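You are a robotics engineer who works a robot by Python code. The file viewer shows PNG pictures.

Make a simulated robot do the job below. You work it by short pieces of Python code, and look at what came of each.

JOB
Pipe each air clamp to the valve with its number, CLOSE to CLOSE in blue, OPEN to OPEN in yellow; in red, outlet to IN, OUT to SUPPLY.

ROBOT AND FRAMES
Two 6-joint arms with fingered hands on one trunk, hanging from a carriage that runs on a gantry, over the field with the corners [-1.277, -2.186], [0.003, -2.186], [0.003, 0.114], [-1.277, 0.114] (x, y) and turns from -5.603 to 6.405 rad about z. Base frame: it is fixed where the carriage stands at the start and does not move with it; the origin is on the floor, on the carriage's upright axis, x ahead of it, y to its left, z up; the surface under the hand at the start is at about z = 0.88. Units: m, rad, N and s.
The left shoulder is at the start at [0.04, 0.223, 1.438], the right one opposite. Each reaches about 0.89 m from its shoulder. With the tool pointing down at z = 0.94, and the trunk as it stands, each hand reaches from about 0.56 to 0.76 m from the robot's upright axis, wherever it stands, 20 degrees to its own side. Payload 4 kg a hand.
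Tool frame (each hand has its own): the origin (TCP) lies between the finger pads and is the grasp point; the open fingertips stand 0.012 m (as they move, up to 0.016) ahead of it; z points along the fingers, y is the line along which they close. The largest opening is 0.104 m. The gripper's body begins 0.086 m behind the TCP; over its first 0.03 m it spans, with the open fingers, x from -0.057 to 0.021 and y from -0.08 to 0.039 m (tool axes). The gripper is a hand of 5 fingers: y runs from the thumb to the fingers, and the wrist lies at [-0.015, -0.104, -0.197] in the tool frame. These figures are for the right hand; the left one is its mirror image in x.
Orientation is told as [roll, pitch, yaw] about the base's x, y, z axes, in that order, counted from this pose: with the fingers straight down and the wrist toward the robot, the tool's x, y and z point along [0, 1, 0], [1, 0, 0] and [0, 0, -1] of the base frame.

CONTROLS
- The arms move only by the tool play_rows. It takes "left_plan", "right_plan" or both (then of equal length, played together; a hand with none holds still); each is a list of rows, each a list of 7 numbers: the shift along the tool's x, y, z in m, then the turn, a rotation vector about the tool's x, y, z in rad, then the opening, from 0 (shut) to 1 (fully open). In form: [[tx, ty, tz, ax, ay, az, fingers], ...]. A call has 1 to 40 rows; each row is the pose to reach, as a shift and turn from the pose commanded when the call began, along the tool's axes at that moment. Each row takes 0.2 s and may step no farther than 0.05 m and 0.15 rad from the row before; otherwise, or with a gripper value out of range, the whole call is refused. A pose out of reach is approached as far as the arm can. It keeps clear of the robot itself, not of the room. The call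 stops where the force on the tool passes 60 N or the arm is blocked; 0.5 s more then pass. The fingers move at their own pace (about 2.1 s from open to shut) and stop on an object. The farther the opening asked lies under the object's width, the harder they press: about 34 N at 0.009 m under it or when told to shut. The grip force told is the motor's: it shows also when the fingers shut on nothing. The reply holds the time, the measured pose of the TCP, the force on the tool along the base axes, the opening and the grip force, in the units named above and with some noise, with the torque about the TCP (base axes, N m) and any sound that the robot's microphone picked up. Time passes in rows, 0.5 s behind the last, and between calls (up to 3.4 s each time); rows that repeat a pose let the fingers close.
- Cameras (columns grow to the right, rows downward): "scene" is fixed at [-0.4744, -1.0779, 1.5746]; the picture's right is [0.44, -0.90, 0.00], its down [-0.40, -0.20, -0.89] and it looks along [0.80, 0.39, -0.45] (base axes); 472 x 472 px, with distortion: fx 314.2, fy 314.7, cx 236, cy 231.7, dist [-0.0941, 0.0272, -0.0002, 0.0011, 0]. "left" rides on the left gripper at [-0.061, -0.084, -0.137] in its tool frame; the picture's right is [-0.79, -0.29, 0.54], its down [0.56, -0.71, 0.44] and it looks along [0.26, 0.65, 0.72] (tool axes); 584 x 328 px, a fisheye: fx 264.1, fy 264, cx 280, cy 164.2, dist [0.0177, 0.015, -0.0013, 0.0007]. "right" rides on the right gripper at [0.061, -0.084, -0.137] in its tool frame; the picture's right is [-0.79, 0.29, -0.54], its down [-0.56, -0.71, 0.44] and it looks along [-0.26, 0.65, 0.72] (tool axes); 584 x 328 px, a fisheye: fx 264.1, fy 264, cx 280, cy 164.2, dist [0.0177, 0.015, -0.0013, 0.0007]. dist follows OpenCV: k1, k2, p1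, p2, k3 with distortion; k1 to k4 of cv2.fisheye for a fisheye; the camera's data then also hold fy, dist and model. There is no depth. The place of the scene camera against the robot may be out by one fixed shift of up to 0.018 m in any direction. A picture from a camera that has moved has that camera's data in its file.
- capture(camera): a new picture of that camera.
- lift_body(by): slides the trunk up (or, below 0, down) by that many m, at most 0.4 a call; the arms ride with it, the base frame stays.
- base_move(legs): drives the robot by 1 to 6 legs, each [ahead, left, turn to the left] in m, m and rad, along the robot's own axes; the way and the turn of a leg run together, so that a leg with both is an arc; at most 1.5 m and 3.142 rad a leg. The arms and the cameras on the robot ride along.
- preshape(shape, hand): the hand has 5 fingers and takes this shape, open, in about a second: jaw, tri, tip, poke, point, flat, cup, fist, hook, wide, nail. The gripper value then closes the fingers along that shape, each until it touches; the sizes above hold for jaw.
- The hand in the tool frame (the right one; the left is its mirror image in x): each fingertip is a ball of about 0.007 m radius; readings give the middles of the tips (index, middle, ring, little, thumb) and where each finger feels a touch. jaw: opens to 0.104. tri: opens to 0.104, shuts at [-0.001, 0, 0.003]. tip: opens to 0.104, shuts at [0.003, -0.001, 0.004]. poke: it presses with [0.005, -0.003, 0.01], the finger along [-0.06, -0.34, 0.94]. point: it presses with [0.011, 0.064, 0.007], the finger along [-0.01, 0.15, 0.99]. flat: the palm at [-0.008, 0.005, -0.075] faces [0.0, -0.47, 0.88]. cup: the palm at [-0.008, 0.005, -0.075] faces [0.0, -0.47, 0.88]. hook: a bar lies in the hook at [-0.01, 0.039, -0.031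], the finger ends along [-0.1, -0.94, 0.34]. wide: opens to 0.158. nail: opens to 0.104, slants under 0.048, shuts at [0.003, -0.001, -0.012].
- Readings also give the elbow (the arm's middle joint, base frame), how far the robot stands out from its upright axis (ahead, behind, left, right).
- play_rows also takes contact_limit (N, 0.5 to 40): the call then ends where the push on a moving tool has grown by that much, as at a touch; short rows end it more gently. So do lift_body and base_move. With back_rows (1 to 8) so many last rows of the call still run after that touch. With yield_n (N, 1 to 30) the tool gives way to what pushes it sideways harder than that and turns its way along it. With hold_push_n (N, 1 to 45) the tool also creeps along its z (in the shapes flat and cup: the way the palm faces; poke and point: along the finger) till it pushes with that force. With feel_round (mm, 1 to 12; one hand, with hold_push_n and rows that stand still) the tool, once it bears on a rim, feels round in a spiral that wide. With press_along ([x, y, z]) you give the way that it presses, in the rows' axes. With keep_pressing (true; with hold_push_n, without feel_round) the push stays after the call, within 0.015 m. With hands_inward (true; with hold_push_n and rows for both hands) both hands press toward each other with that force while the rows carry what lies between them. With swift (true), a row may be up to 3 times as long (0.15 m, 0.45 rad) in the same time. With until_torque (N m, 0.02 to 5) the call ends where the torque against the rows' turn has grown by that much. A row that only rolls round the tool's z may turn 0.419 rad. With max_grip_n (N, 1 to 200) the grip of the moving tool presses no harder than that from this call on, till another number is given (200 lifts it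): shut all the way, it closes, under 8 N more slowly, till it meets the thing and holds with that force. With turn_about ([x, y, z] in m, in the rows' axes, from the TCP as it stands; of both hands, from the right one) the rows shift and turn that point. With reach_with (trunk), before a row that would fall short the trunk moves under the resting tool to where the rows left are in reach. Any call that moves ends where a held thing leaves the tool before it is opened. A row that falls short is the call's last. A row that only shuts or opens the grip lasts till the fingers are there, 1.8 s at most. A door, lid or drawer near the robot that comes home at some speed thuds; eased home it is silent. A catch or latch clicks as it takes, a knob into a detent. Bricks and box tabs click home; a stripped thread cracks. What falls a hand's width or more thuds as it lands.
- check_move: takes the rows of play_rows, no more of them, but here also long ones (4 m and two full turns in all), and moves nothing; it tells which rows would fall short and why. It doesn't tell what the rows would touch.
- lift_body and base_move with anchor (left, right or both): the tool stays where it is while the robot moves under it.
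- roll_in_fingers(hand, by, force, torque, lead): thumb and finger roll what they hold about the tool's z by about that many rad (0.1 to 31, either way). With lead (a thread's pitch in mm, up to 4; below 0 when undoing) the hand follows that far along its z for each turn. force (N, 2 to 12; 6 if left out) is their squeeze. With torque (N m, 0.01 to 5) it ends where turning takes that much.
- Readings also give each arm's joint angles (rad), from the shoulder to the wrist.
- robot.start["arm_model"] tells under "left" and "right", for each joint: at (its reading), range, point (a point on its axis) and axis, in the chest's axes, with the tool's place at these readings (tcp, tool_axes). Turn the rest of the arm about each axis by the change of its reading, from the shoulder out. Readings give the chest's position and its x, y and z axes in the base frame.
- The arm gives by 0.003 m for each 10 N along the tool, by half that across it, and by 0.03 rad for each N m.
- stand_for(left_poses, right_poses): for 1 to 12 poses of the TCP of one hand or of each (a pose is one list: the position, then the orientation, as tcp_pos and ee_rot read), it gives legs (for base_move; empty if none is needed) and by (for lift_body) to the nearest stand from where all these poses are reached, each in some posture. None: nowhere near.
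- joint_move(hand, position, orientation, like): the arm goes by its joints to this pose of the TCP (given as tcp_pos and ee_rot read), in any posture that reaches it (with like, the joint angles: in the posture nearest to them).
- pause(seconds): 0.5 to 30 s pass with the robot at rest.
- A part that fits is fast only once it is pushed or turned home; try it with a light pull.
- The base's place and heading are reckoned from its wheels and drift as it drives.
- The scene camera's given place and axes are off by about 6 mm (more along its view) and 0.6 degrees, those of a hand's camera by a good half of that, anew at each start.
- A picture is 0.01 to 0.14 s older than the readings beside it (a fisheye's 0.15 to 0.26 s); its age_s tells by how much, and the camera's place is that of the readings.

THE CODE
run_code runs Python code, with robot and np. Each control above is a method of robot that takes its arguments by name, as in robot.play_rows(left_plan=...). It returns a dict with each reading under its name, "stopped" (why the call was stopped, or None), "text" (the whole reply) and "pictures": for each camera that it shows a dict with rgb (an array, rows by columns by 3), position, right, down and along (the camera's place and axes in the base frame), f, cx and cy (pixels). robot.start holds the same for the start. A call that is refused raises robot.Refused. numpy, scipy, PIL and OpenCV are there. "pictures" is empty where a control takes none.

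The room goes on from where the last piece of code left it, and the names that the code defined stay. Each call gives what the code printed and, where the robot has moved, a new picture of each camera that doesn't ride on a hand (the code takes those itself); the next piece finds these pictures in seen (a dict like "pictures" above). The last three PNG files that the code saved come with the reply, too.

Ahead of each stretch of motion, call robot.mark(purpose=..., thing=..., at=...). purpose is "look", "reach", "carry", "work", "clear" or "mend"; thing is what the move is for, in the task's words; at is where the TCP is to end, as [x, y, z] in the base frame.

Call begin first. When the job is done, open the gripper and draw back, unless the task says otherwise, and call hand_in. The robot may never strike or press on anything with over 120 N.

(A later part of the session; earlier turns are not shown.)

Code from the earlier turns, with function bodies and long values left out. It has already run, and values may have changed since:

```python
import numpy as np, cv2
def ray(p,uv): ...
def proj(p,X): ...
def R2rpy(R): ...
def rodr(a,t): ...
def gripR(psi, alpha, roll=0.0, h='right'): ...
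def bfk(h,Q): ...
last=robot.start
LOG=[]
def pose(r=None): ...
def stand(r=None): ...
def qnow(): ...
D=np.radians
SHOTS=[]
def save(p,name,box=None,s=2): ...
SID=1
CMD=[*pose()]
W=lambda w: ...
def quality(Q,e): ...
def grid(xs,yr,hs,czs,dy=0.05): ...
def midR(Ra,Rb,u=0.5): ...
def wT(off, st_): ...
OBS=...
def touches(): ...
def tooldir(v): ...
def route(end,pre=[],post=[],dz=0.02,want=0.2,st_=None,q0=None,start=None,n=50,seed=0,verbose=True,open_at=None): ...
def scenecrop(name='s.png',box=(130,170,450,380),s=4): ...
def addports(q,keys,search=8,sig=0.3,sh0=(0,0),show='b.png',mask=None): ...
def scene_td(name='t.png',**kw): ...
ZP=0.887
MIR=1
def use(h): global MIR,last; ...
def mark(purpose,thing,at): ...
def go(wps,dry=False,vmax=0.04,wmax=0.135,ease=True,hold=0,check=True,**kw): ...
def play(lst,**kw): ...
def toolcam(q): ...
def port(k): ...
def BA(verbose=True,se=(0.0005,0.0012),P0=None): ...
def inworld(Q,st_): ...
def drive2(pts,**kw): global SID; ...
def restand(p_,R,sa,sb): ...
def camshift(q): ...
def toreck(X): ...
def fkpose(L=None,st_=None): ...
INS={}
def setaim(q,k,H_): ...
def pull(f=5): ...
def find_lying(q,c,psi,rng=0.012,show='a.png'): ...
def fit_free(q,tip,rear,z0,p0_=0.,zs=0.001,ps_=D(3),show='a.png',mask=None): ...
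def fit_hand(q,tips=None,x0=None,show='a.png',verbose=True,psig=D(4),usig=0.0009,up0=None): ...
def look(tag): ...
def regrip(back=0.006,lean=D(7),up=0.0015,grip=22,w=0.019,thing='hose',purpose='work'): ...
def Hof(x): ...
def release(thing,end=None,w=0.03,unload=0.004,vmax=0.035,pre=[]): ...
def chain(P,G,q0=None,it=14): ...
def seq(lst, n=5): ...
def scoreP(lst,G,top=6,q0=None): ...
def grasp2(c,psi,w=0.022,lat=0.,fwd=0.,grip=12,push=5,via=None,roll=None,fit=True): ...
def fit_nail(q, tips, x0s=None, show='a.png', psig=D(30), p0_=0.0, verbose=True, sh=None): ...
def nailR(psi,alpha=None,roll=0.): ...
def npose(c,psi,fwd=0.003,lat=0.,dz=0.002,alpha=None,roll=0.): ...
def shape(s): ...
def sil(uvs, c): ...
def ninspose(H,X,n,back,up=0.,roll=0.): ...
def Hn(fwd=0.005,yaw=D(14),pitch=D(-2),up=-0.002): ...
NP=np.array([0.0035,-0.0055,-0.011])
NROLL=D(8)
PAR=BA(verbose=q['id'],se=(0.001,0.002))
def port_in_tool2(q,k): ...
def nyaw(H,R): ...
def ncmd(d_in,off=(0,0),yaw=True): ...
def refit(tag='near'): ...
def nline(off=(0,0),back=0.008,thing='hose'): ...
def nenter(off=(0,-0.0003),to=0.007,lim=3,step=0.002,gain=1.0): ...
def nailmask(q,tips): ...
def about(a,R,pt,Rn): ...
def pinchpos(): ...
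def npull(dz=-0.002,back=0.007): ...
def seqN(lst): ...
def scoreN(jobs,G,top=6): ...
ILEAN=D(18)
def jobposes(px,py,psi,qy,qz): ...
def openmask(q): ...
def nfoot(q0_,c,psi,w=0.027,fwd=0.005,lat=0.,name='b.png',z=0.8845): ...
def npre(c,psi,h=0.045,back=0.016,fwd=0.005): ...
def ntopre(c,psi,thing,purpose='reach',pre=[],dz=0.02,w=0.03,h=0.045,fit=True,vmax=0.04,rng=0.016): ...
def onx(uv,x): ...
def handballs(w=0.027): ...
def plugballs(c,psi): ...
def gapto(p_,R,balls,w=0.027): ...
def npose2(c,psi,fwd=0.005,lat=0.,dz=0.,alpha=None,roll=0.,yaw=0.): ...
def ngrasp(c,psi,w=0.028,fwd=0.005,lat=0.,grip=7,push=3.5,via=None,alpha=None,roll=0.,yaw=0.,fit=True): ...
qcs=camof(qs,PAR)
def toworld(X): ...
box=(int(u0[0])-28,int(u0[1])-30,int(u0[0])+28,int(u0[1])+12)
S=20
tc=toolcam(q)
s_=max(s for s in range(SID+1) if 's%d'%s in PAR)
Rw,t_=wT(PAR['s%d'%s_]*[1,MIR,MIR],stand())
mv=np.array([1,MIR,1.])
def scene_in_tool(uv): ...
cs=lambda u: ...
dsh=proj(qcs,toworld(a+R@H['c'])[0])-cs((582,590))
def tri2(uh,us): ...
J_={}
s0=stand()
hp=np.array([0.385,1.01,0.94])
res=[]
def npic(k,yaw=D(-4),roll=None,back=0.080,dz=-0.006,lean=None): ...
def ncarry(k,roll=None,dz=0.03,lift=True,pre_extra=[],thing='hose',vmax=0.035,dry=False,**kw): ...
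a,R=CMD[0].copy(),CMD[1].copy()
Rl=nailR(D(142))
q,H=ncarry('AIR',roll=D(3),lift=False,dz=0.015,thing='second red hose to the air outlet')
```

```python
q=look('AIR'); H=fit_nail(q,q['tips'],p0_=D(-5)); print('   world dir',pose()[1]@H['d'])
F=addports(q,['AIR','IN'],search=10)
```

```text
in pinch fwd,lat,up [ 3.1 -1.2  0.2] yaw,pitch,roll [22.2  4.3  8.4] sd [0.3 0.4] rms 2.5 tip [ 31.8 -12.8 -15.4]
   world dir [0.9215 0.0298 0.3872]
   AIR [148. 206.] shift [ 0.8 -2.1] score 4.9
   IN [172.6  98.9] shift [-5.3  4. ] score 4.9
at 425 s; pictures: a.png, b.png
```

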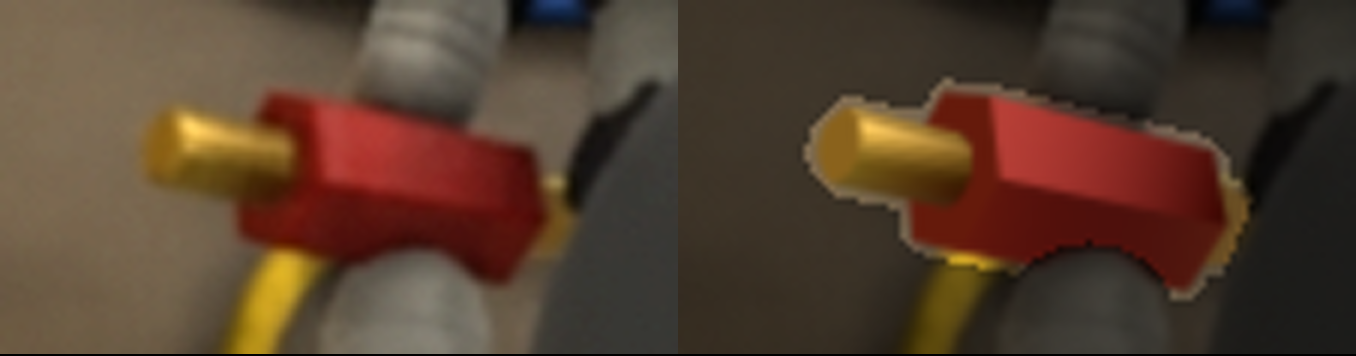

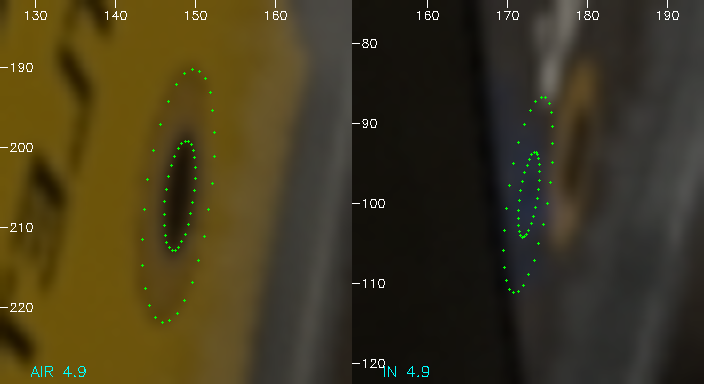

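```python
OBS.pop(); F=addports(q,['IN'],search=0,sh0=(0.6,-1.2),sig=0.5); PAR=BA(verbose=q['id'],se=(0.001,0.002)); setaim(q,'AIR',H)
q,H=nline(off=(0,-0.0007),thing='second red hose plug into the air outlet')
```

```text
IN [178.3  93.8] shift [ 0.4 -1.1] score 4.9
122 right AIR rms 0.02 e [ 0.   0.   0.   0.  -0.  -0.1] []
cost 39.1
m [-4.6 -0.4  3.1  5.1 -1.7  5. ] +- [0.8 0.9 1.4 1.7 1.6 2.9]
mL [ 5.2  2.5 -1.9 -2.9  1.7  0.4] +- [0.9 0.9 1.5 1.5 1.5 3.4]
x [712.6   0.3] +- [2.1 3.7]
z [925.9 975.8] +- [1.4 1.4]
s8 [ 0.3 -3.4  3.8] +- [4.  5.5 6.8]
   tip - port (in, left, up) mm [-53.9  -2.4   7.5]
L t 426.7 stop None | tcp [0.6763 1.2308 0.8983] rpy [0.295, 0.135, -1.933] F [-0.1, -0.6, -0.4] T [-0.01, -0.01, 0.03] w 0.0098 g 3.1
in pinch fwd,lat,up [ 3.9 -1.2  0.6] yaw,pitch,roll [22.2  2.3  7.8] sd [0.3 0.4] rms 2.8 tip [ 32.5 -13.2 -14.7]
   world yaw,pitch [ 0.2 20.7]
   tip - port (in, left, up) mm [-6.6  0.1 -1.3]
at 427 s; pictures: scene, b.png, r2.png, a.png
```

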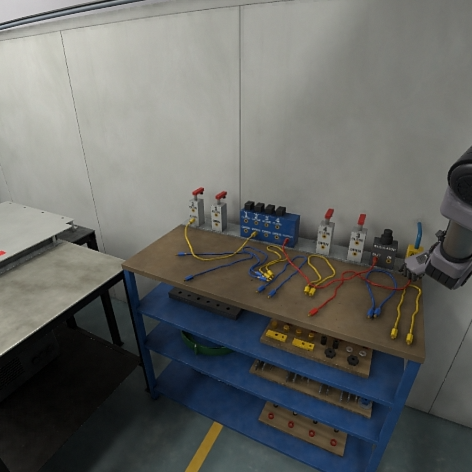

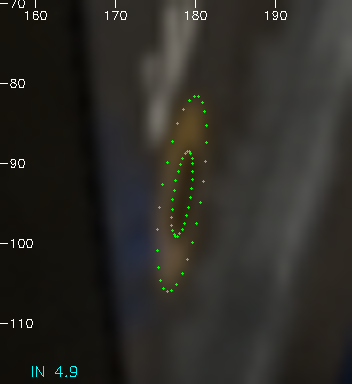

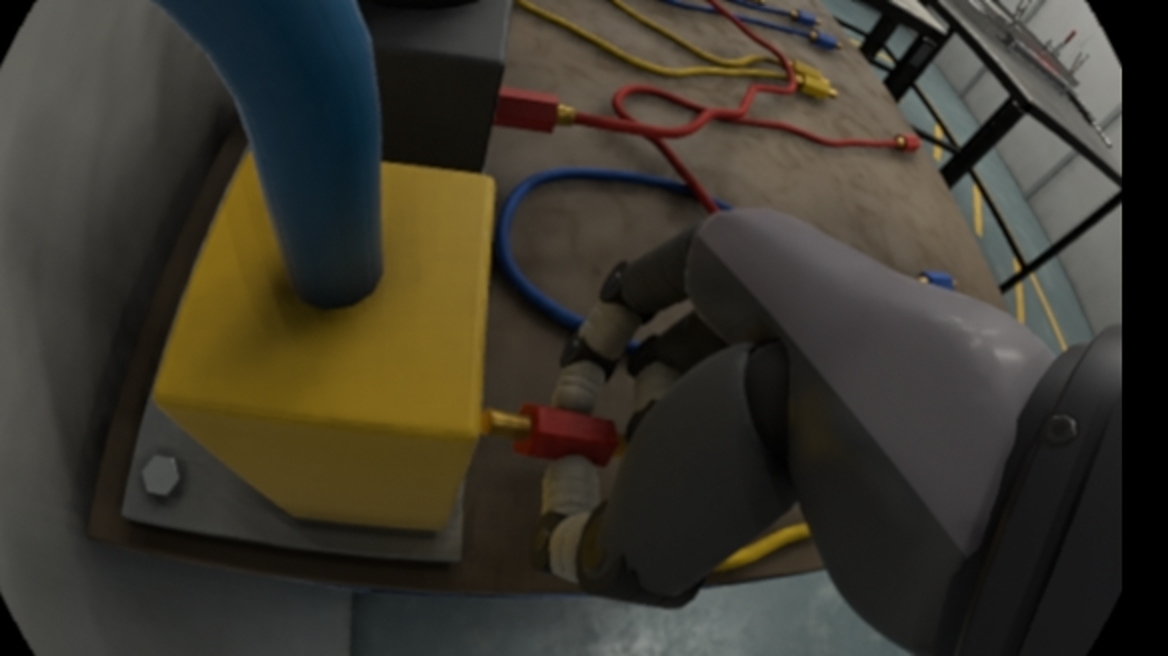

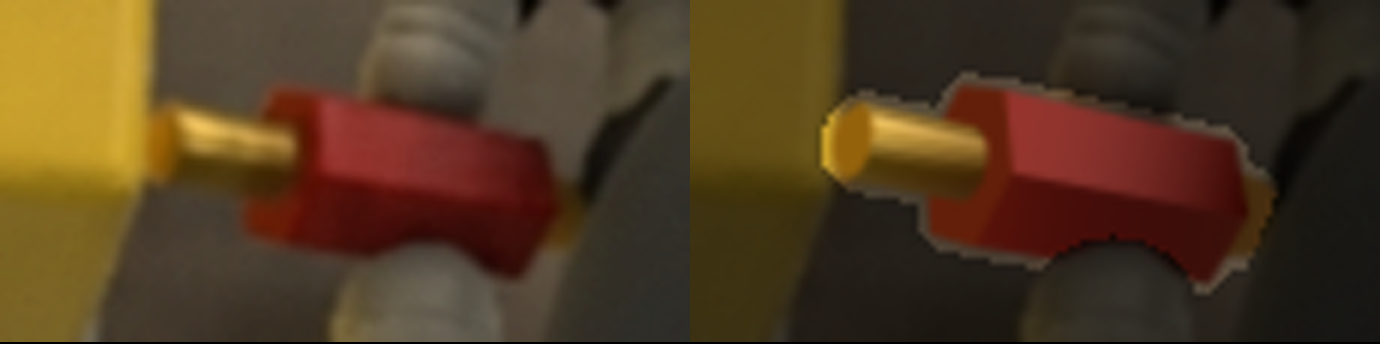

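```python
def nlevel(push=4,grip=None,extra=3,frac=1.0):
    a,R=CMD[0].copy(),CMD[1].copy(); nn=INS['n']; Hh=INS['H']; y,p_=nyaw(Hh,R); t=np.array(last['right_fingertips']); L=np.linalg.norm(Hh['tip']-(t[0]+t[4])/2)
    f,Rf=fkpose(st_=INS['st']); v=f+Rf@(t[0]+t[4])/2-INS['X']; rise=(-v@INS['z']-Hh['x'][2])*frac; side=-v@INS['l']-Hh['x'][1]*0.5; N=max(3,int(np.ceil(abs(rise)/0.0016)))
    print('   rise %.1f side %.1f'%(rise*1000,side*1000)); rows=[]
    for i in range(1,N+1):
        th=p_*(1-i/N); rows.append((a+INS['z']*rise*i/N+INS['l']*side*0.7*i/N+nn*L*(np.cos(th)-np.cos(p_)),R,0.0))
    kw=dict(max_grip_n=grip) if grip else {}
    play(rows+[rows[-1]]*extra,hold_push_n=push,press_along=tooldir(nn),**kw); return pinchpos()
o=nenter(off=(0,-0.0006),lim=2.5); pinchpos()
if o[0]>0.5: nlevel(grip=9); touches()
q=look('p'); save(q,'r2.png',(170,160,350,280),6)
```

```text
L t 428.7 stop stopped in row 7 (left hand): the force on the tool changed by as much as was asked; the commanded pose now lies on the row's line, as far along as the tool got | tcp [0.6884 1.2311 0.8982] rpy [0.295, 0.135, -1.933] F [-1.9, 0.2, 0.8] T [-0.03, -0.03, 0.01] w 0.0098 g 4.8
    stopped in row 7 (left hand) : the force on the tool changed by as much as was asked; the commanded pose now lies on the row's line, as far along as the tool got
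   tip - port (in, left, up) mm [ 3.8 -1.2 -0.9]
   pinch - port: by TCP [-22.8   2.  -14.7] by joints [-25.1   0.  -12.4] tips x [ 6.8 -0.1]
   rise 11.8 side 0.6
L t 431.1 stop None | tcp [0.6887 1.2298 0.9099] rpy [0.292, 0.132, -1.933] F [-3.4, -1.2, -1.9] T [0.03, 0.0, -0.03] w 0.0095 g 9.1
    right_mean force : [-3.7, -0.49, -2.02]
   pinch - port: by TCP [-22.9   0.8  -3.2] by joints [-24.6  -0.1  -2.3] tips x [ 6.8 -1.1]
tips tool [ 0.0068  0.01   -0.0119 -0.0011 -0.0147 -0.0138] world [0.6875 1.2178 0.9218 0.6886 1.2436 0.9246]
  touch 0 [0.0054, 0.0061, -0.0134] rel [-0.0014 -0.0039 -0.0015] world [0.6871 1.2219 0.9234]
  touch 4 [0.0005, -0.0086, -0.0134] rel [0.0016 0.0061 0.0004] world [0.688  1.2374 0.9239]
at 431 s; pictures: scene, r2.png
```

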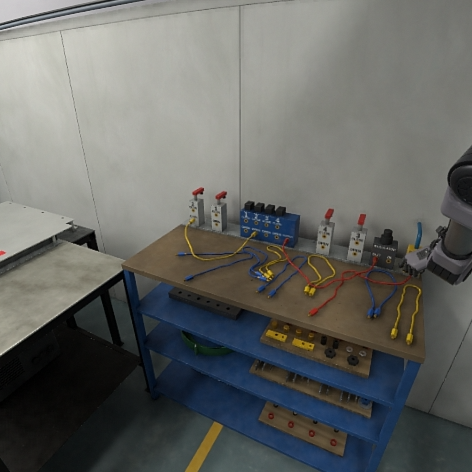

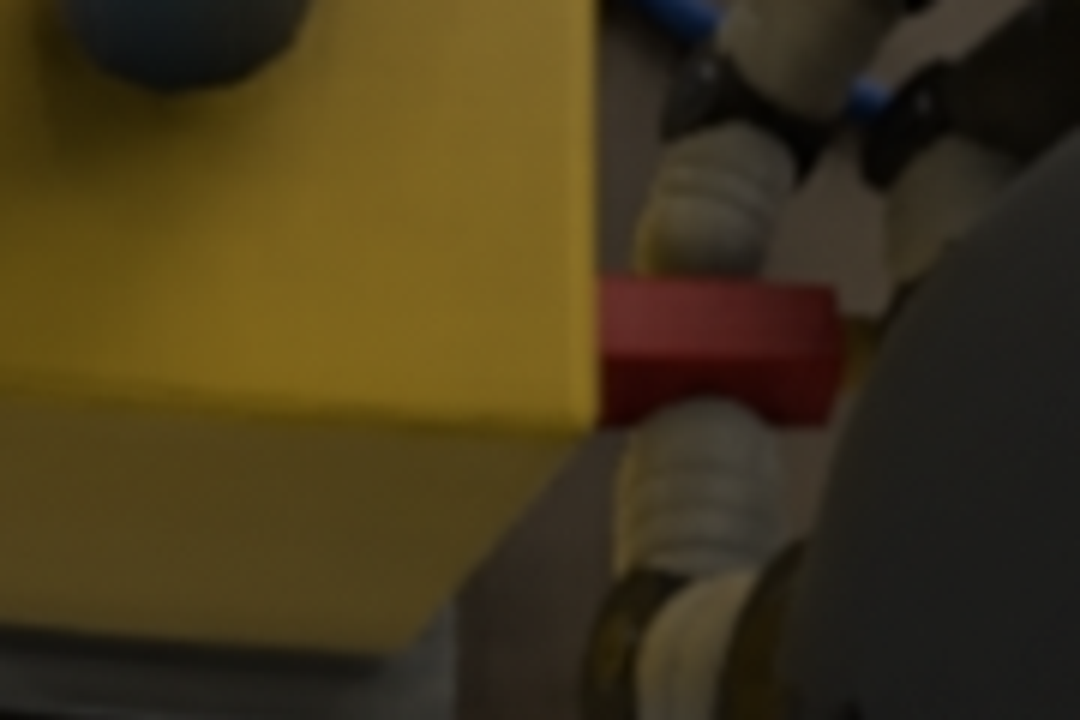

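```python
def npush(f,grip,dlean=0.,up=0.,left=0.,n=7,dyaw=0.):
    a,R=CMD[0].copy(),CMD[1].copy(); nn=INS['n']; L=[]
    for i in range(1,4):
        Rn=rodr(INS['z'],dyaw*i/3)@rodr(INS['l'],-dlean*i/3)@R; p_,_=about(a,R,NP,Rn); L.append((p_+(INS['z']*up+INS['l']*left)*i/3,Rn,0.0))
    play(L+[L[-1]]*(n-3),hold_push_n=f,max_grip_n=grip,press_along=tooldir(nn)); return pinchpos()
npush(11,16,dlean=D(-5),up=0.002); touches()
```

```text
L t 432.8 stop None | tcp [0.6934 1.2303 0.9091] rpy [0.201, 0.107, -1.947] F [-9.0, -0.4, -0.9] T [0.02, -0.11, 0.01] w 0.0095 g 16.1
    right_mean force : [-6.79, -0.89, -1.44]
   pinch - port: by TCP [-16.9   0.8  -3.6] by joints [-18.1  -0.4  -0.9] tips x [ 7.1 -0.8]
tips tool [ 0.0071  0.0092 -0.0123 -0.0008 -0.0135 -0.0141] world [0.6937 1.2188 0.9215 0.6944 1.2427 0.9241]
  touch 0 [0.0048, 0.0051, -0.0132] rel [-0.0023 -0.0041 -0.0009] world [0.6929 1.2234 0.9224]
  touch 4 [0.0009, -0.0088, -0.0126] rel [0.0017 0.0047 0.0015] world [0.6946 1.2378 0.9225]
at 433 s; pictures: scene
```

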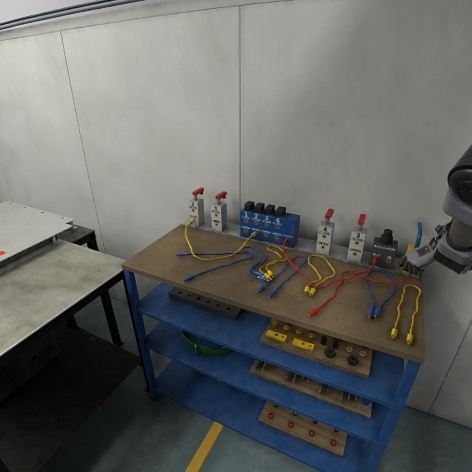

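```python
npush(20,24,up=0.001,n=7)
def snapped(k=1): return any('snap' in str(L.get('heard','')) for L in LOG[-k:])
if snapped(): npull(dz=-0.002,back=0.005)
```

```text
L t 434.5 stop None | tcp [0.6983 1.2312 0.9095] rpy [0.2, 0.102, -1.95] F [-16.3, -0.1, -0.3] T [-0.01, -0.26, -0.06] w 0.0085 g 23.9
    right_mean force : [-14.07, 0.18, -0.51]
    heard : snap
   pinch - port: by TCP [-12.6   1.6  -3.9] by joints [-11.    0.6  -1.4] tips x [ 7.5 -2.5]
L t 435.7 stop None | tcp [0.6943 1.2322 0.914 ] rpy [0.206, 0.11, -1.943] F [9.0, 0.8, -5.0] T [-0.01, 0.12, 0.03] w 0.0065 g 23.5
    right_mean force : [8.93, 0.54, -4.41]
   pinch - port: by TCP [-15.3   2.2   0.7] by joints [-17.9   1.1  -0.8] tips x [7.6 0.3]
at 436 s; pictures: scene
```

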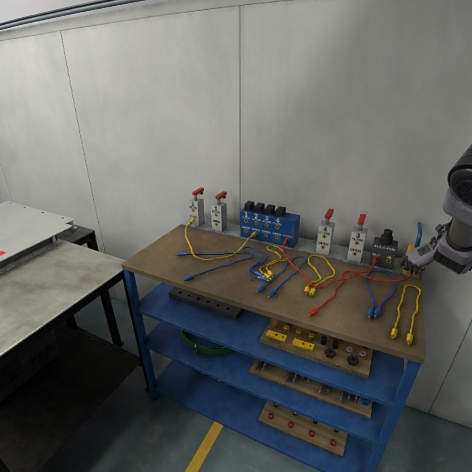

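```python
def npull(dz=-0.0045,back=0.0095):
    a,R=CMD[0].copy(),CMD[1].copy(); nn=INS['n']; f=min(1.2,(-np.array(last['right_ft_force'])@nn+5)/21)
    play([(a+(-nn*back+[0,0,dz])*f*u,R,0.0) for u in (0.5,1,1,1)]); return pinchpos()
s=stand(); pk=np.array([s[0]+0.465*np.cos(s[2]-1.03),s[1]+0.465*np.sin(s[2]-1.03),1.17]); Rk=gripR(s[2]+0.38,D(5),0)
a=CMD[0].copy(); q=release('second red hose in the air outlet',(pk,Rk,W(0.03)),unload=0.008,vmax=0.045,pre=[(a+[-0.07,-0.005,0.08],midR(CMD[1],Rk,0.25),W(0.03))])
qc=scene_td('t.png',x0=0.25,x1=0.8,y0=-0.2,y1=-1.35,res=0.0008)
```

```text
rows 15 max err 0.1315 min margin 0.00 max dq 0.52 end q [-0.67  0.93  2.51 -0.02 -2.01  1.88]
Traceback (most recent call last):
  File "code243", line 5, in <module>
    a=CMD[0].copy(); q=release('second red hose in the air outlet',(pk,Rk,W(0.03)),unload=0.008,vmax=0.045,pre=[(a+[-0.07,-0.005,0.08],midR(CMD[1],Rk,0.25),W(0.03))])
                       ~~~~~~~^^^^^^^^^^^^^^^^^^^^^^^^^^^^^^^^^^^^^^^^^^^^^^^^^^^^^^^^^^^^^^^^^^^^^^^^^^^^^^^^^^^^^^^^^^^^^^^^^^^^^^^^^^^^^^^^^^^^^^^^^^^^^^^^^^^^^^^^
  File "code188", line 6, in release
    o=simpath(poses); assert o[:,0].max()<0.003
                             ^^^^^^^^^^^^^^^^^^
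AssertionError
at 436 s; pictures: none, as the robot has not moved
```

```python
s=stand(); res=[]
for rad in (0.52,0.57,0.62):
    for dr in (-0.9,-1.05,-1.2,-1.35):
        for yw in (-0.3,0,0.3,0.6):
            pk=np.array([s[0]+rad*np.cos(s[2]+dr),s[1]+rad*np.sin(s[2]+dr),1.16]); Rk=gripR(s[2]+yw,D(5),0)
            P=[(CMD[0]+(pk-CMD[0])*u,midR(CMD[1],Rk,u)) for u in np.linspace(0,1,9)]; m,Q=chain(P,s[None]); res.append((m[2:].min(),rad,dr,yw,pk,Q[0]))
for r in sorted(res,key=lambda r:-r[0])[:10]: print(np.round(r[0],2),r[1:4],np.round(r[4],2),np.round(r[5],2))
```

```text
-0.11 (0.62, -0.9, 0.3) [0.57 1.19 1.16] [-0.1   0.93  2.32  0.31 -1.96  1.66]
-0.2 (0.57, -0.9, 0.6) [0.53 1.21 1.16] [-0.4   1.24  2.51  0.44 -1.72  1.83]
-0.25 (0.62, -0.9, 0.6) [0.57 1.19 1.16] [-0.34  1.31  2.38  0.55 -1.59  1.78]
-0.29 (0.57, -0.9, 0.3) [0.53 1.21 1.16] [-0.08  0.7   2.43  0.08 -2.01  1.49]
-0.37 (0.57, -1.05, 0.3) [0.49 1.13 1.16] [-0.41  0.99  2.5   0.23 -2.01  1.88]
-0.4 (0.52, -1.05, 0.3) [0.45 1.15 1.16] [-0.46  0.82  2.51  0.01 -2.01  1.76]
-0.42 (0.52, -0.9, 0.6) [0.48 1.22 1.16] [-0.43  1.06  2.51  0.26 -1.86  1.74]
-0.42 (0.62, -1.05, 0) [0.54 1.1  1.16] [-0.39  1.34  2.42  0.67 -1.88  2.35]
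-0.44 (0.52, -0.9, 0.3) [0.48 1.22 1.16] [-0.02  0.36  2.51 -0.31 -2.01  1.14]
-0.46 (0.62, -0.9, 0) [0.57 1.19 1.16] [ 0.14  0.58  2.18 -0.08 -2.01  1.49]
at 436 s; pictures: none, as the robot has not moved
```

```python
rng=np.random.default_rng(0); qn=np.array([0.1,0.4,1.6,-0.2,-1.6,2.0]); Qs=qn+rng.normal(size=(60000,6))*[0.6,0.6,0.5,0.6,0.6,0.6]
P_,R_,_=inworld(Qs,np.array([0,0,0,1.438])) if False else (None,None,None)
a_,b_,_,_=bfk('right',Qs); a_=a_+[0,0,1.438]; rad=np.hypot(a_[:,0],a_[:,1]); dr=np.arctan2(a_[:,1],a_[:,0]); ql=quality(Qs,np.zeros(len(Qs)))
ok=(a_[:,2]>1.15)&(a_[:,2]<1.25)&(dr<-0.85)&(dr>-1.4)&(rad>0.45)&(rad<0.66)&(ql>0.25)
cost=np.linalg.norm(Qs-qn,axis=1); idx=np.nonzero(ok)[0]; idx=idx[np.argsort(cost[idx])][:8]
for i in idx: print(np.round(Qs[i],2),'r %.2f dir %.2f z %.2f q %.2f'%(rad[i],dr[i],a_[i,2],ql[i]),np.round(R2rpy(b_[i]),2))
```

```text
[-0.2   0.58  2.26 -0.6  -1.53  2.24] r 0.66 dir -0.87 z 1.22 q 0.26 [ 1.03 -0.17 -1.81]
[-0.25  0.51  2.22 -0.74 -1.52  2.  ] r 0.64 dir -0.91 z 1.19 q 0.30 [ 0.81 -0.4  -1.76]
[-0.17  0.38  2.11 -0.9  -1.43  2.08] r 0.65 dir -0.87 z 1.19 q 0.41 [ 0.95 -0.38 -1.87]
[-0.15  0.45  2.19 -1.01 -1.66  1.7 ] r 0.64 dir -0.96 z 1.24 q 0.33 [ 0.7  -0.68 -1.9 ]
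[-0.44  0.37  2.26 -0.91 -1.26  2.1 ] r 0.59 dir -0.88 z 1.16 q 0.26 [ 0.9  -0.39 -1.65]
[-0.41  0.65  2.09 -1.12 -1.45  1.9 ] r 0.65 dir -0.97 z 1.22 q 0.43 [ 0.6  -0.98 -1.62]
[-0.37  0.34  2.18 -1.09 -1.38  1.82] r 0.60 dir -0.93 z 1.17 q 0.34 [ 0.64 -0.7  -1.66]
[ 0.08  0.12  1.95 -1.32 -1.63  2.16] r 0.63 dir -0.86 z 1.23 q 0.38 [ 1.13 -0.32 -2.33]
at 436 s; pictures: none, as the robot has not moved
```

```python
QPARK=np.array([-0.37,0.34,2.18,-1.09,-1.38,1.82]); pk,Rk,_=inworld(QPARK,stand()); pk,Rk=pk[0],Rk[0]; print(pk,R2rpy(Rk))
a=CMD[0].copy(); q=release('second red hose in the air outlet',(pk,Rk,W(0.03)),unload=0.008,vmax=0.045,pre=[(a+[-0.06,-0.005,0.08],midR(CMD[1],Rk,0.15),W(0.03))])
qc=scene_td('t.png',x0=0.25,x1=0.8,y0=-0.2,y1=-1.35,res=0.0008)
```

```text
[0.5509 1.1747 1.1721] [ 0.6429 -0.6882 -1.1106]
rows 15 max err 0.0000 min margin 0.06 max dq 0.27 end q [-0.37  0.34  2.18 -1.09 -1.38  1.82]
L t 439.6 stop None | tcp [0.55   1.1741 1.1706] rpy [0.64, -0.693, -1.11] F [-0.1, 0.2, 1.3] T [0.01, 0.0, 0.01] w 0.0319 g 0.0
at 440 s; pictures: scene, r2.png, t.png
```

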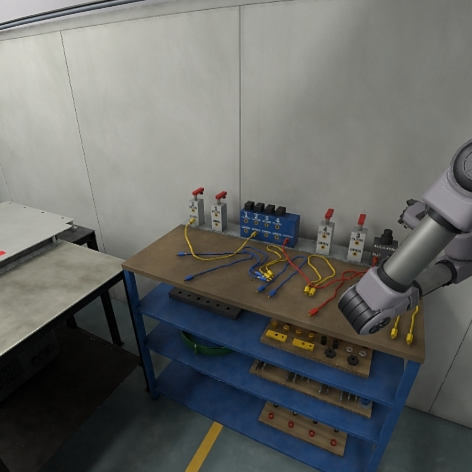

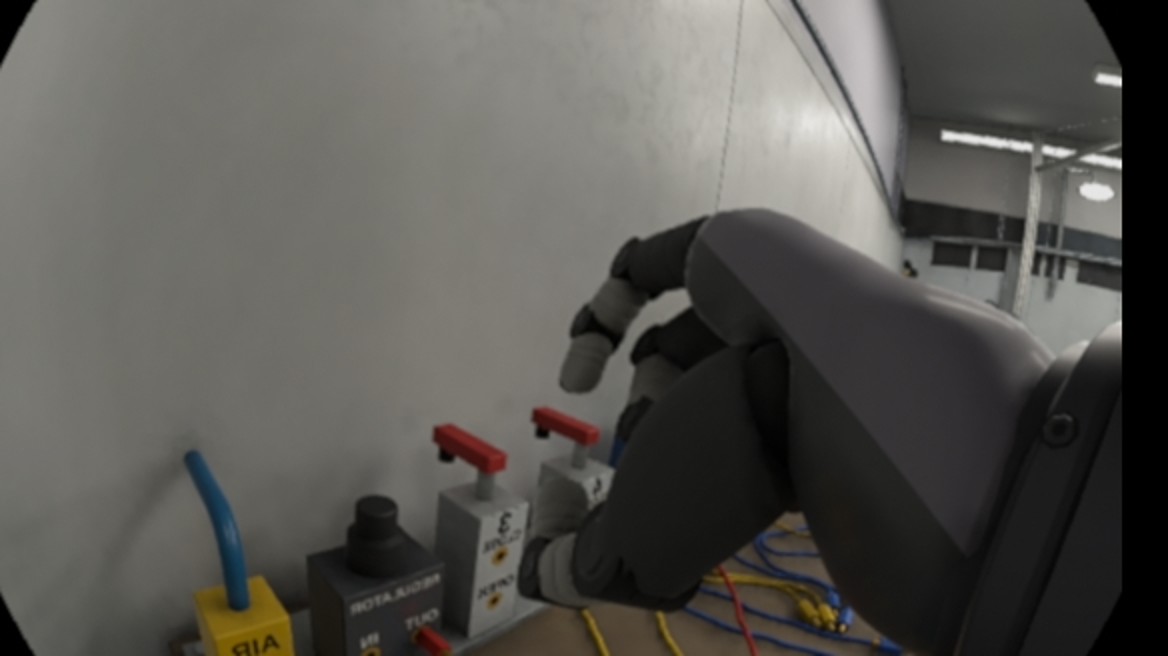

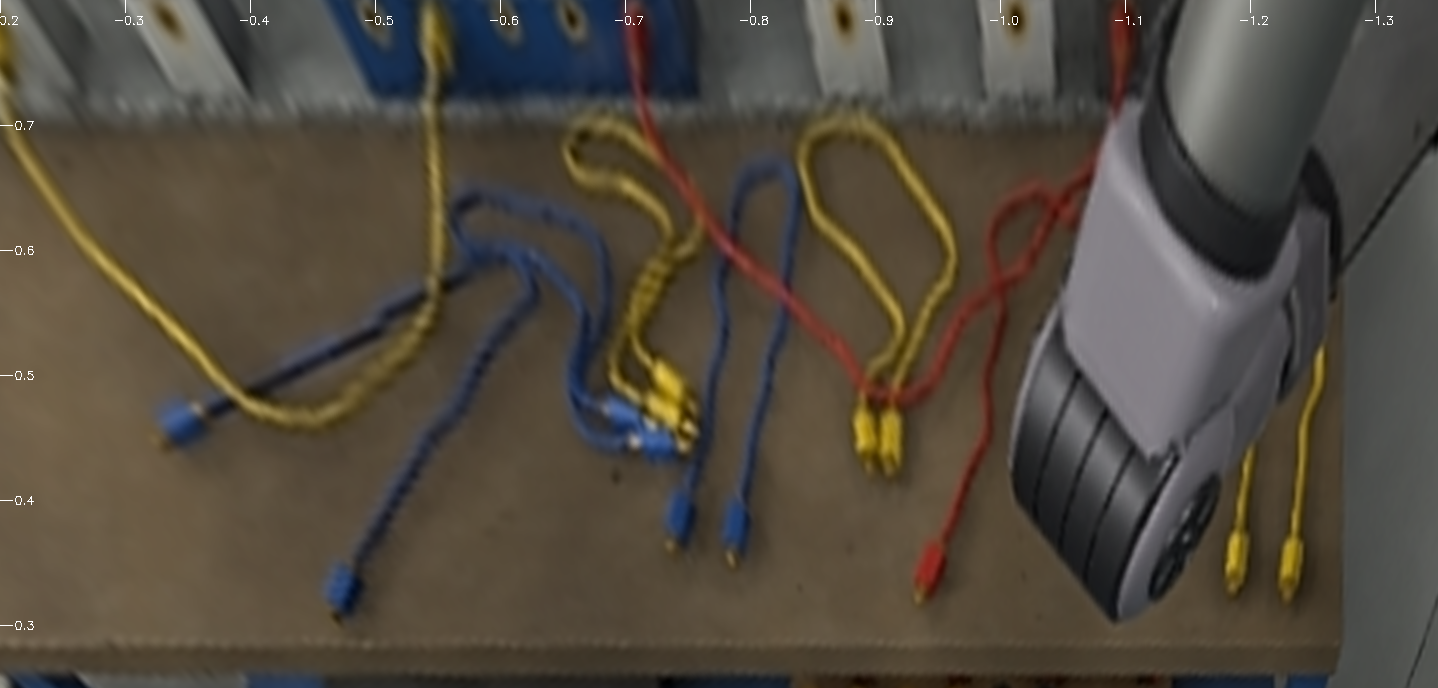

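```python
use('right'); print(stand(),pose(),qnow()); NROLL=D(12)
G=grid([-0.005,-0.05],(-1.1,-0.55),(0.3,0.4,0.5,0.6,0.7),(1.438,),0.025)
m=scoreN([(0.345,-0.945,157,-1.1454,0.9258)],G,8)
print('Y4'); m=scoreN([(0.355,-1.195,155,-1.016,0.9258)],grid([-0.005,-0.05],(-1.2,-0.6),(0.3,0.4,0.5,0.6,0.7),(1.438,),0.025),6)
```

```text
[-0.0079 -1.4027 -0.546   1.439 ] (array([-0.0071, -1.8664,  0.9643]), array([[ 0.9822, -0.1674,  0.0855],
       [-0.1656, -0.9858, -0.0276],
       [ 0.0889,  0.013 , -0.996 ]])) [-0.653  0.211  2.232 -0.464 -1.346  1.422]
[-0.05  -0.975  0.7    1.438] 0.33 [0.34 0.35 0.33]
[-0.05  -1.     0.7    1.438] 0.32 [0.37 0.33 0.32]
[-0.05  -0.95   0.7    1.438] 0.31 [0.31 0.36 0.34]
[-0.005 -0.925  0.5    1.438] 0.3 [0.3  0.34 0.36]
[-0.05  -0.925  0.7    1.438] 0.29 [0.29 0.34 0.35]
[-0.005 -0.875  0.4    1.438] 0.29 [0.3  0.35 0.29]
[-0.05  -1.025  0.7    1.438] 0.29 [0.29 0.32 0.3 ]
[-0.005 -0.9    0.4    1.438] 0.29 [0.32 0.37 0.29]
Y4
[-0.005 -1.075  0.7    1.438] 0.18 [0.18 0.28 0.19]
[-0.005 -1.025  0.6    1.438] 0.14 [0.14 0.31 0.2 ]
[-0.005 -1.05   0.6    1.438] 0.13 [0.25 0.29 0.13]
[-0.005 -1.     0.5    1.438] 0.12 [0.23 0.33 0.12]
[-0.005 -0.975  0.5    1.438] 0.11 [0.11 0.3  0.18]
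[-0.005 -1.1    0.7    1.438] 0.11 [0.24 0.27 0.11]
at 440 s; pictures: none, as the robot has not moved
```

```python
c=np.array([0.347,-0.945,ZP]); mark('reach','second red hose, other plug',c)
drive2([(-0.025,-1.164,-0.023),(-0.009,-0.925,0.5)]); shape('nail')
qs=scenecrop('s.png',(165,185,435,345),5)
q,c,psi=ntopre(toreck(c),D(158),'second red hose, other plug',dz=0.0,rng=0.02)
```

```text
R t 443.2 stop None | tcp [ 0.3932 -1.1626  0.9647] rpy [0.088, -0.011, -0.706] F [-0.5, 0.5, 0.1] T [0.02, 0.0, 0.03] w 0.0292 g 0.1
stand [-0.0055 -0.922   0.478   1.4384]
R t 444.1 stop None | tcp [ 0.3932 -1.1622  0.9647] rpy [0.088, -0.011, -0.706] F [0.1, 0.0, -0.1] T [0.01, 0.01, -0.01] w 0.1037 g 0.0
route [-0.    0.    0.16 -0.   -0.01  0.16] q min 0.24 len 0.22 rows 16 clear 0.273
rows 16 max err 0.0000 min margin 0.24 max dq 0.21 end q [-0.38 -0.    2.16  0.38 -1.29 -0.39]
R t 448.7 stop None | tcp [ 0.3697 -0.949   0.9223] rpy [0.163, 0.049, 0.908] F [1.3, 0.1, -0.2] T [-0.03, 0.02, 0.02] w 0.0301 g 0.1
    right_mean force : [-0.04, -0.09, 0.13]
lying [ 0.3434 -0.945 ] dz -0.2 psi,pitch,roll [158.4  -0.1  29.7] rms 3.8
at 449 s; pictures: scene, r2.png, a.png, b.png
```

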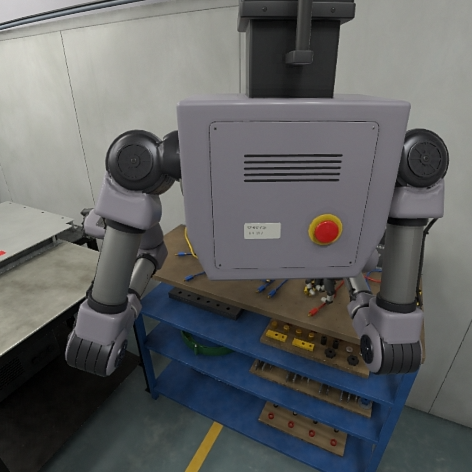

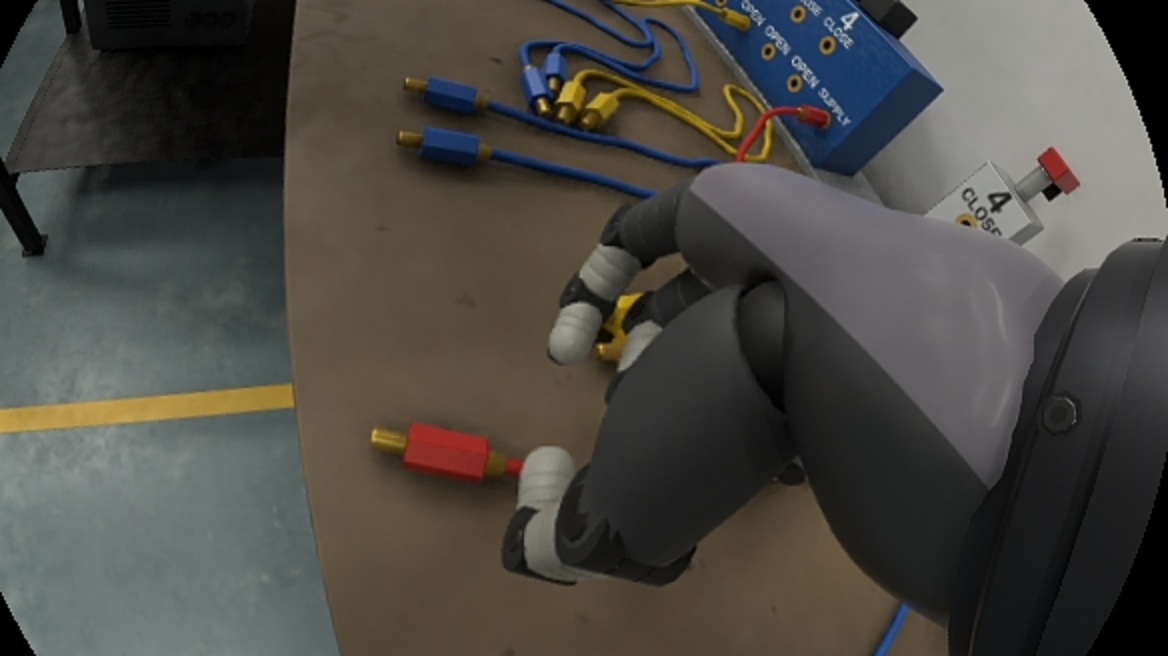

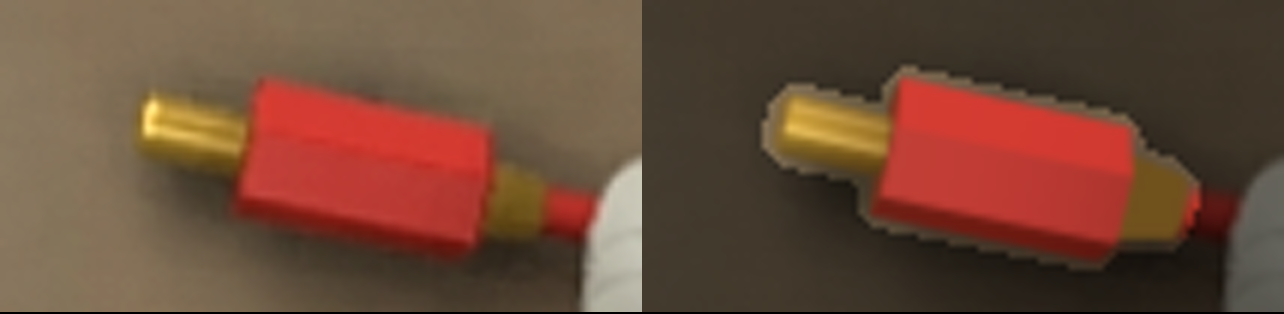

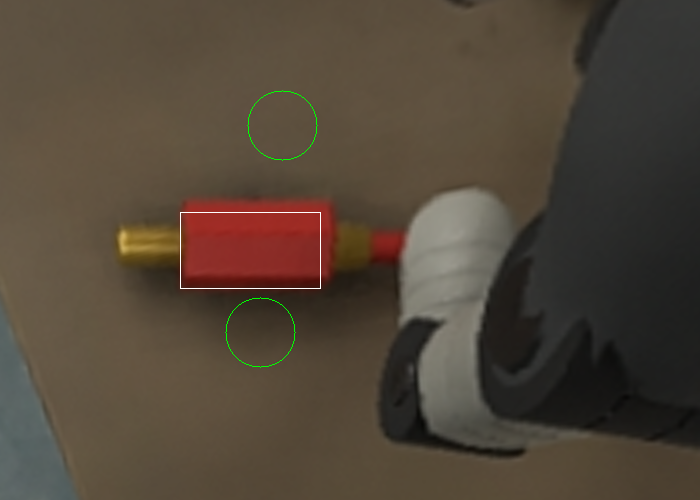

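```python
SHL=np.array(camshift([s for s in SHOTS if s['mir']==-1][-1]),float); print(SHL,camshift(q))
def openmask(q):
    m=np.ones((328,584),np.float32)
    cv2.fillPoly(m,[np.round(np.array([(350,100),(305,122),(282,160),(275,192),(285,203),(303,200),(308,222),(297,244),(283,236),(266,241),(260,262),(254,300),(275,345),(600,345),(600,100),(370,95)])+camshift(q)-SHL).astype(np.int32)],0); return m
def _nm0(q,tips):
    m=np.ones((328,584),np.float32); tc=toolcam(q); u=proj(tc,tips[4]); r=np.linalg.norm(proj(tc,tips[4]+tc['right']*0.0080)-u)
    for k in range(8): cv2.circle(m,(int(round(u[0]+k*0.3)),int(round(u[1]+k*5))),int(r+1.0+k*0.3),0,-1)
    cv2.fillPoly(m,[np.round(np.array([(350,172),(328,186),(314,210),(305,235),(298,255),(298,310),(420,310),(420,165)])+camshift(q)-SHL).astype(np.int32)],0); return m
q,H=ngrasp(c,psi,w=0.027,fwd=0.007,grip=11)
assert last['right_width']>0.006
q,H=ncarry('IN',thing='second red hose to regulator IN',dz=0.02)
```

```text
Traceback (most recent call last):
  File "code249", line 1, in <module>
    SHL=np.array(camshift([s for s in SHOTS if s['mir']==-1][-1]),float); print(SHL,camshift(q))
                                               ~^^^^^^^
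KeyError: 'mir'
at 449 s; pictures: none, as the robot has not moved
```

```python
SHL=np.array(camshift([s for s in SHOTS if s.get('mir')==-1][-1]),float); print(SHL,camshift(q))
def openmask(q):
    m=np.ones((328,584),np.float32)
    cv2.fillPoly(m,[np.round(np.array([(350,100),(305,122),(282,160),(275,192),(285,203),(303,200),(308,222),(297,244),(283,236),(266,241),(260,262),(254,300),(275,345),(600,345),(600,100),(370,95)])+camshift(q)-SHL).astype(np.int32)],0); return m
def _nm0(q,tips):
    m=np.ones((328,584),np.float32); tc=toolcam(q); u=proj(tc,tips[4]); r=np.linalg.norm(proj(tc,tips[4]+tc['right']*0.0080)-u)
    for k in range(8): cv2.circle(m,(int(round(u[0]+k*0.3)),int(round(u[1]+k*5))),int(r+1.0+k*0.3),0,-1)
    cv2.fillPoly(m,[np.round(np.array([(350,172),(328,186),(314,210),(305,235),(298,255),(298,310),(420,310),(420,165)])+camshift(q)-SHL).astype(np.int32)],0); return m
q,H=ngrasp(c,psi,w=0.027,fwd=0.007,grip=11)
assert last['right_width']>0.006
q,H=ncarry('IN',thing='second red hose to regulator IN',dz=0.02)
```

```text
[ 7.0437 15.5875] [0. 0.]
rows 5 max err 0.0000 min margin 0.35 max dq 0.04 end q [-0.41 -0.04  2.03  0.38 -1.16 -0.48]
R t 450.2 stop None | tcp [ 0.353  -0.9466  0.8762] rpy [0.162, 0.046, 0.918] F [-0.8, 0.3, 0.9] T [-0.01, 0.01, -0.01] w 0.0276 g 0.0
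tips tool [ 0.0081  0.019  -0.0117  0.001  -0.0203 -0.013 ] world [ 0.36   -0.9273  0.8882  0.3419 -0.9629  0.8901]
  touch 0 [0.0026, 0.0148, -0.0058] rel [-0.0055 -0.0042  0.0059] world [ 0.3609 -0.9336  0.8817]
R t 452.3 stop None | tcp [ 0.3527 -0.9466  0.8731] rpy [0.163, 0.046, 0.918] F [-0.4, 0.8, 2.5] T [0.0, -0.02, -0.02] w 0.0142 g 8.0
    right_mean force : [0.31, 0.79, 2.3]
tips tool [ 0.0062  0.0111 -0.0142 -0.0001 -0.0148 -0.0143] world [ 0.3568 -0.9349  0.8876  0.346  -0.9593  0.8879]
  touch 0 [0.0067, 0.0075, -0.0151] rel [ 0.0005 -0.0036 -0.0009] world [ 0.3544 -0.9375  0.8887]
  touch 4 [0.0013, -0.0097, -0.0132] rel [0.0014 0.0051 0.0011] world [ 0.3479 -0.9543  0.8868]
in pinch fwd,lat,up [ 7.9 -0.7 -0.1] yaw,pitch,roll [ 14.  -13.   27.9] sd [0.3 0.5] rms 4.5 tip [36.3 -9.5 -6.3]
route [0. 0. 0. 0. 0. 0.] q min 0.27 len 0.39 rows 24 clear 0.024
rows 23 max err 0.0000 min margin 0.28 max dq 0.17 end q [ 0.26  0.3   1.28 -0.12 -1.65  2.42]
R t 457.4 stop None | tcp [ 0.6332 -1.1457  0.9051] rpy [0.243, 0.291, -1.918] F [-0.8, -0.3, -0.3] T [0.01, -0.01, 0.03] w 0.0115 g 5.3
    right_mean force : [-0.13, 0.27, -0.09]
tips tool [ 0.0065  0.0109 -0.0114  0.0007 -0.0151 -0.0122] world [ 0.6318 -1.1601  0.9141  0.6348 -1.1346  0.9209]
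  touch 0 [0.0059, 0.0056, -0.0141] rel [-0.0006 -0.0053 -0.0027] world [ 0.6321 -1.1556  0.918 ]
  touch 4 [0.0019, -0.0088, -0.0125] rel [ 0.0012  0.0063 -0.0003] world [ 0.6337 -1.1408  0.9197]
in pinch fwd,lat,up [ 6.6 -0.9 -0.6] yaw,pitch,roll [ 16.7 -11.6  17.3] sd [0.2 0.4] rms 7.4 tip [ 35.4 -10.7  -4.4]
   world dir [ 0.9907 -0.0803  0.1097]
at 457 s; pictures: scene, r2.png, a.png
```

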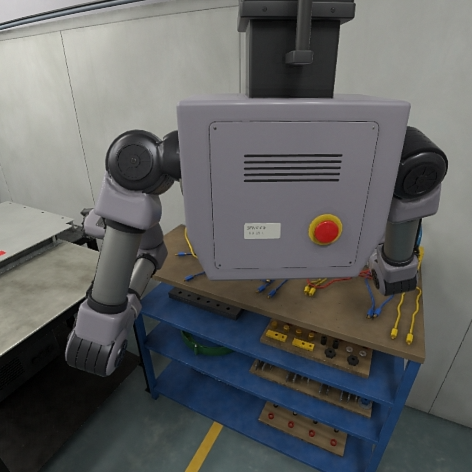

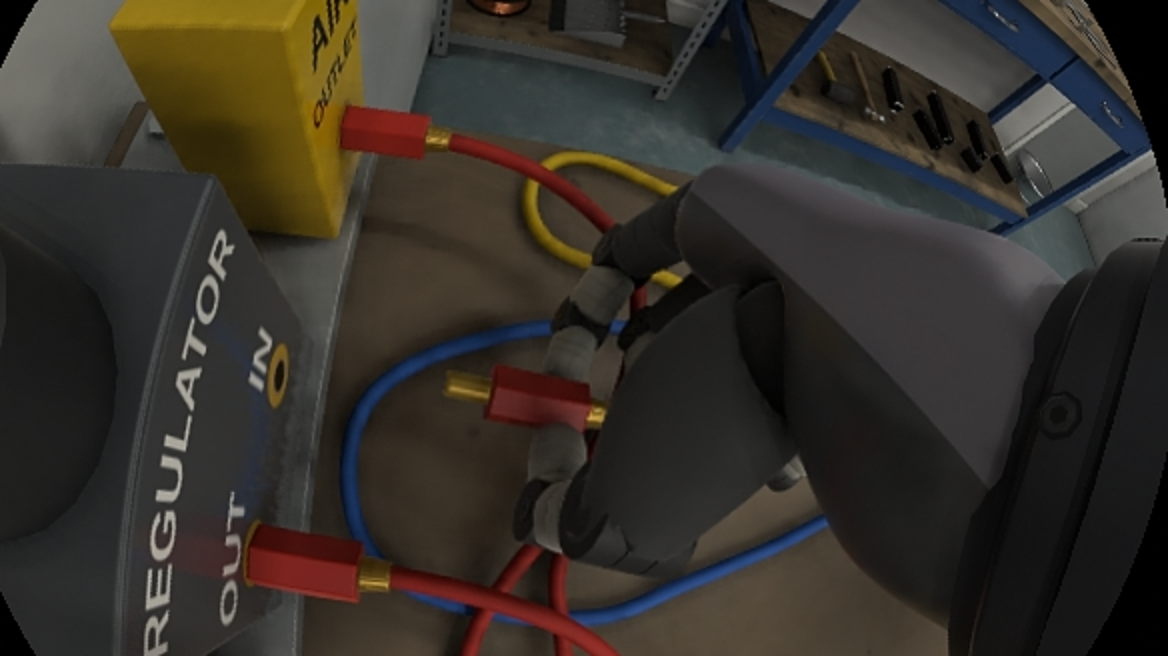

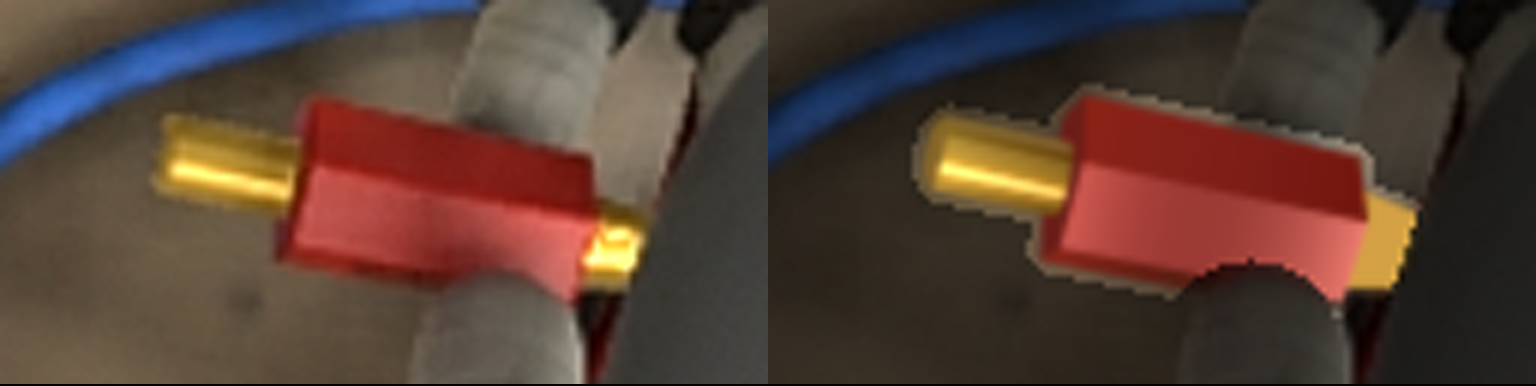

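```python
q=look('IN'); H=fit_nail(q,q['tips'],x0s=[H['x']],p0_=H['x'][4],show=None); print('   world dir',pose()[1]@H['d'])
F=addports(q,['IN'],search=14); PAR=BA(verbose=q['id'],se=(0.001,0.002)); o=setaim(q,'IN',H)
assert F['IN'][2]>6 and abs(o[1])<12 and abs(o[2])<10
q,H=nline(off=(0,-0.0003),thing='second red hose plug into IN')
```

```text
in pinch fwd,lat,up [ 6.6 -0.9 -0.7] yaw,pitch,roll [ 16.7 -11.8  17.8] sd [0.2 0.4] rms 7.8 tip [ 35.4 -10.6  -4.2]
   world dir [ 0.9909 -0.0811  0.1073]
   IN [139.2 187.5] shift [ 0.8 -1.1] score 11.5
129 right IN rms 0.00 e [-0.  0. -0.  0.  0. -0.] []
cost 39.1
m [-4.6 -0.4  3.1  5.1 -1.7  5. ] +- [0.8 0.9 1.4 1.7 1.6 2.9]
mL [ 5.2  2.5 -1.9 -2.9  1.7  0.4] +- [0.9 0.9 1.5 1.5 1.5 3.4]
x [712.6   0.3] +- [2.1 3.6]
z [925.8 975.8] +- [1.4 1.4]
s9 [-0.3  0.  -0.1] +- [ 4.4 10.3 14.3]
   tip - port (in, left, up) mm [-46.1  -5.6  -5.6]
R t 458.8 stop None | tcp [ 0.6707 -1.1417  0.9103] rpy [0.241, 0.29, -1.839] F [-0.4, 0.5, -0.3] T [0.02, 0.0, 0.04] w 0.0115 g 4.6
in pinch fwd,lat,up [ 6.7 -0.8 -0.5] yaw,pitch,roll [ 19.2 -11.6  19. ] sd [0.2 0.4] rms 8.0 tip [ 35.1 -12.2  -4.4]
   world yaw,pitch [2.7 6.6]
   tip - port (in, left, up) mm [-8.2  1.5  0.6]
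at 459 s; pictures: scene, b.png, r2.png, a.png
```

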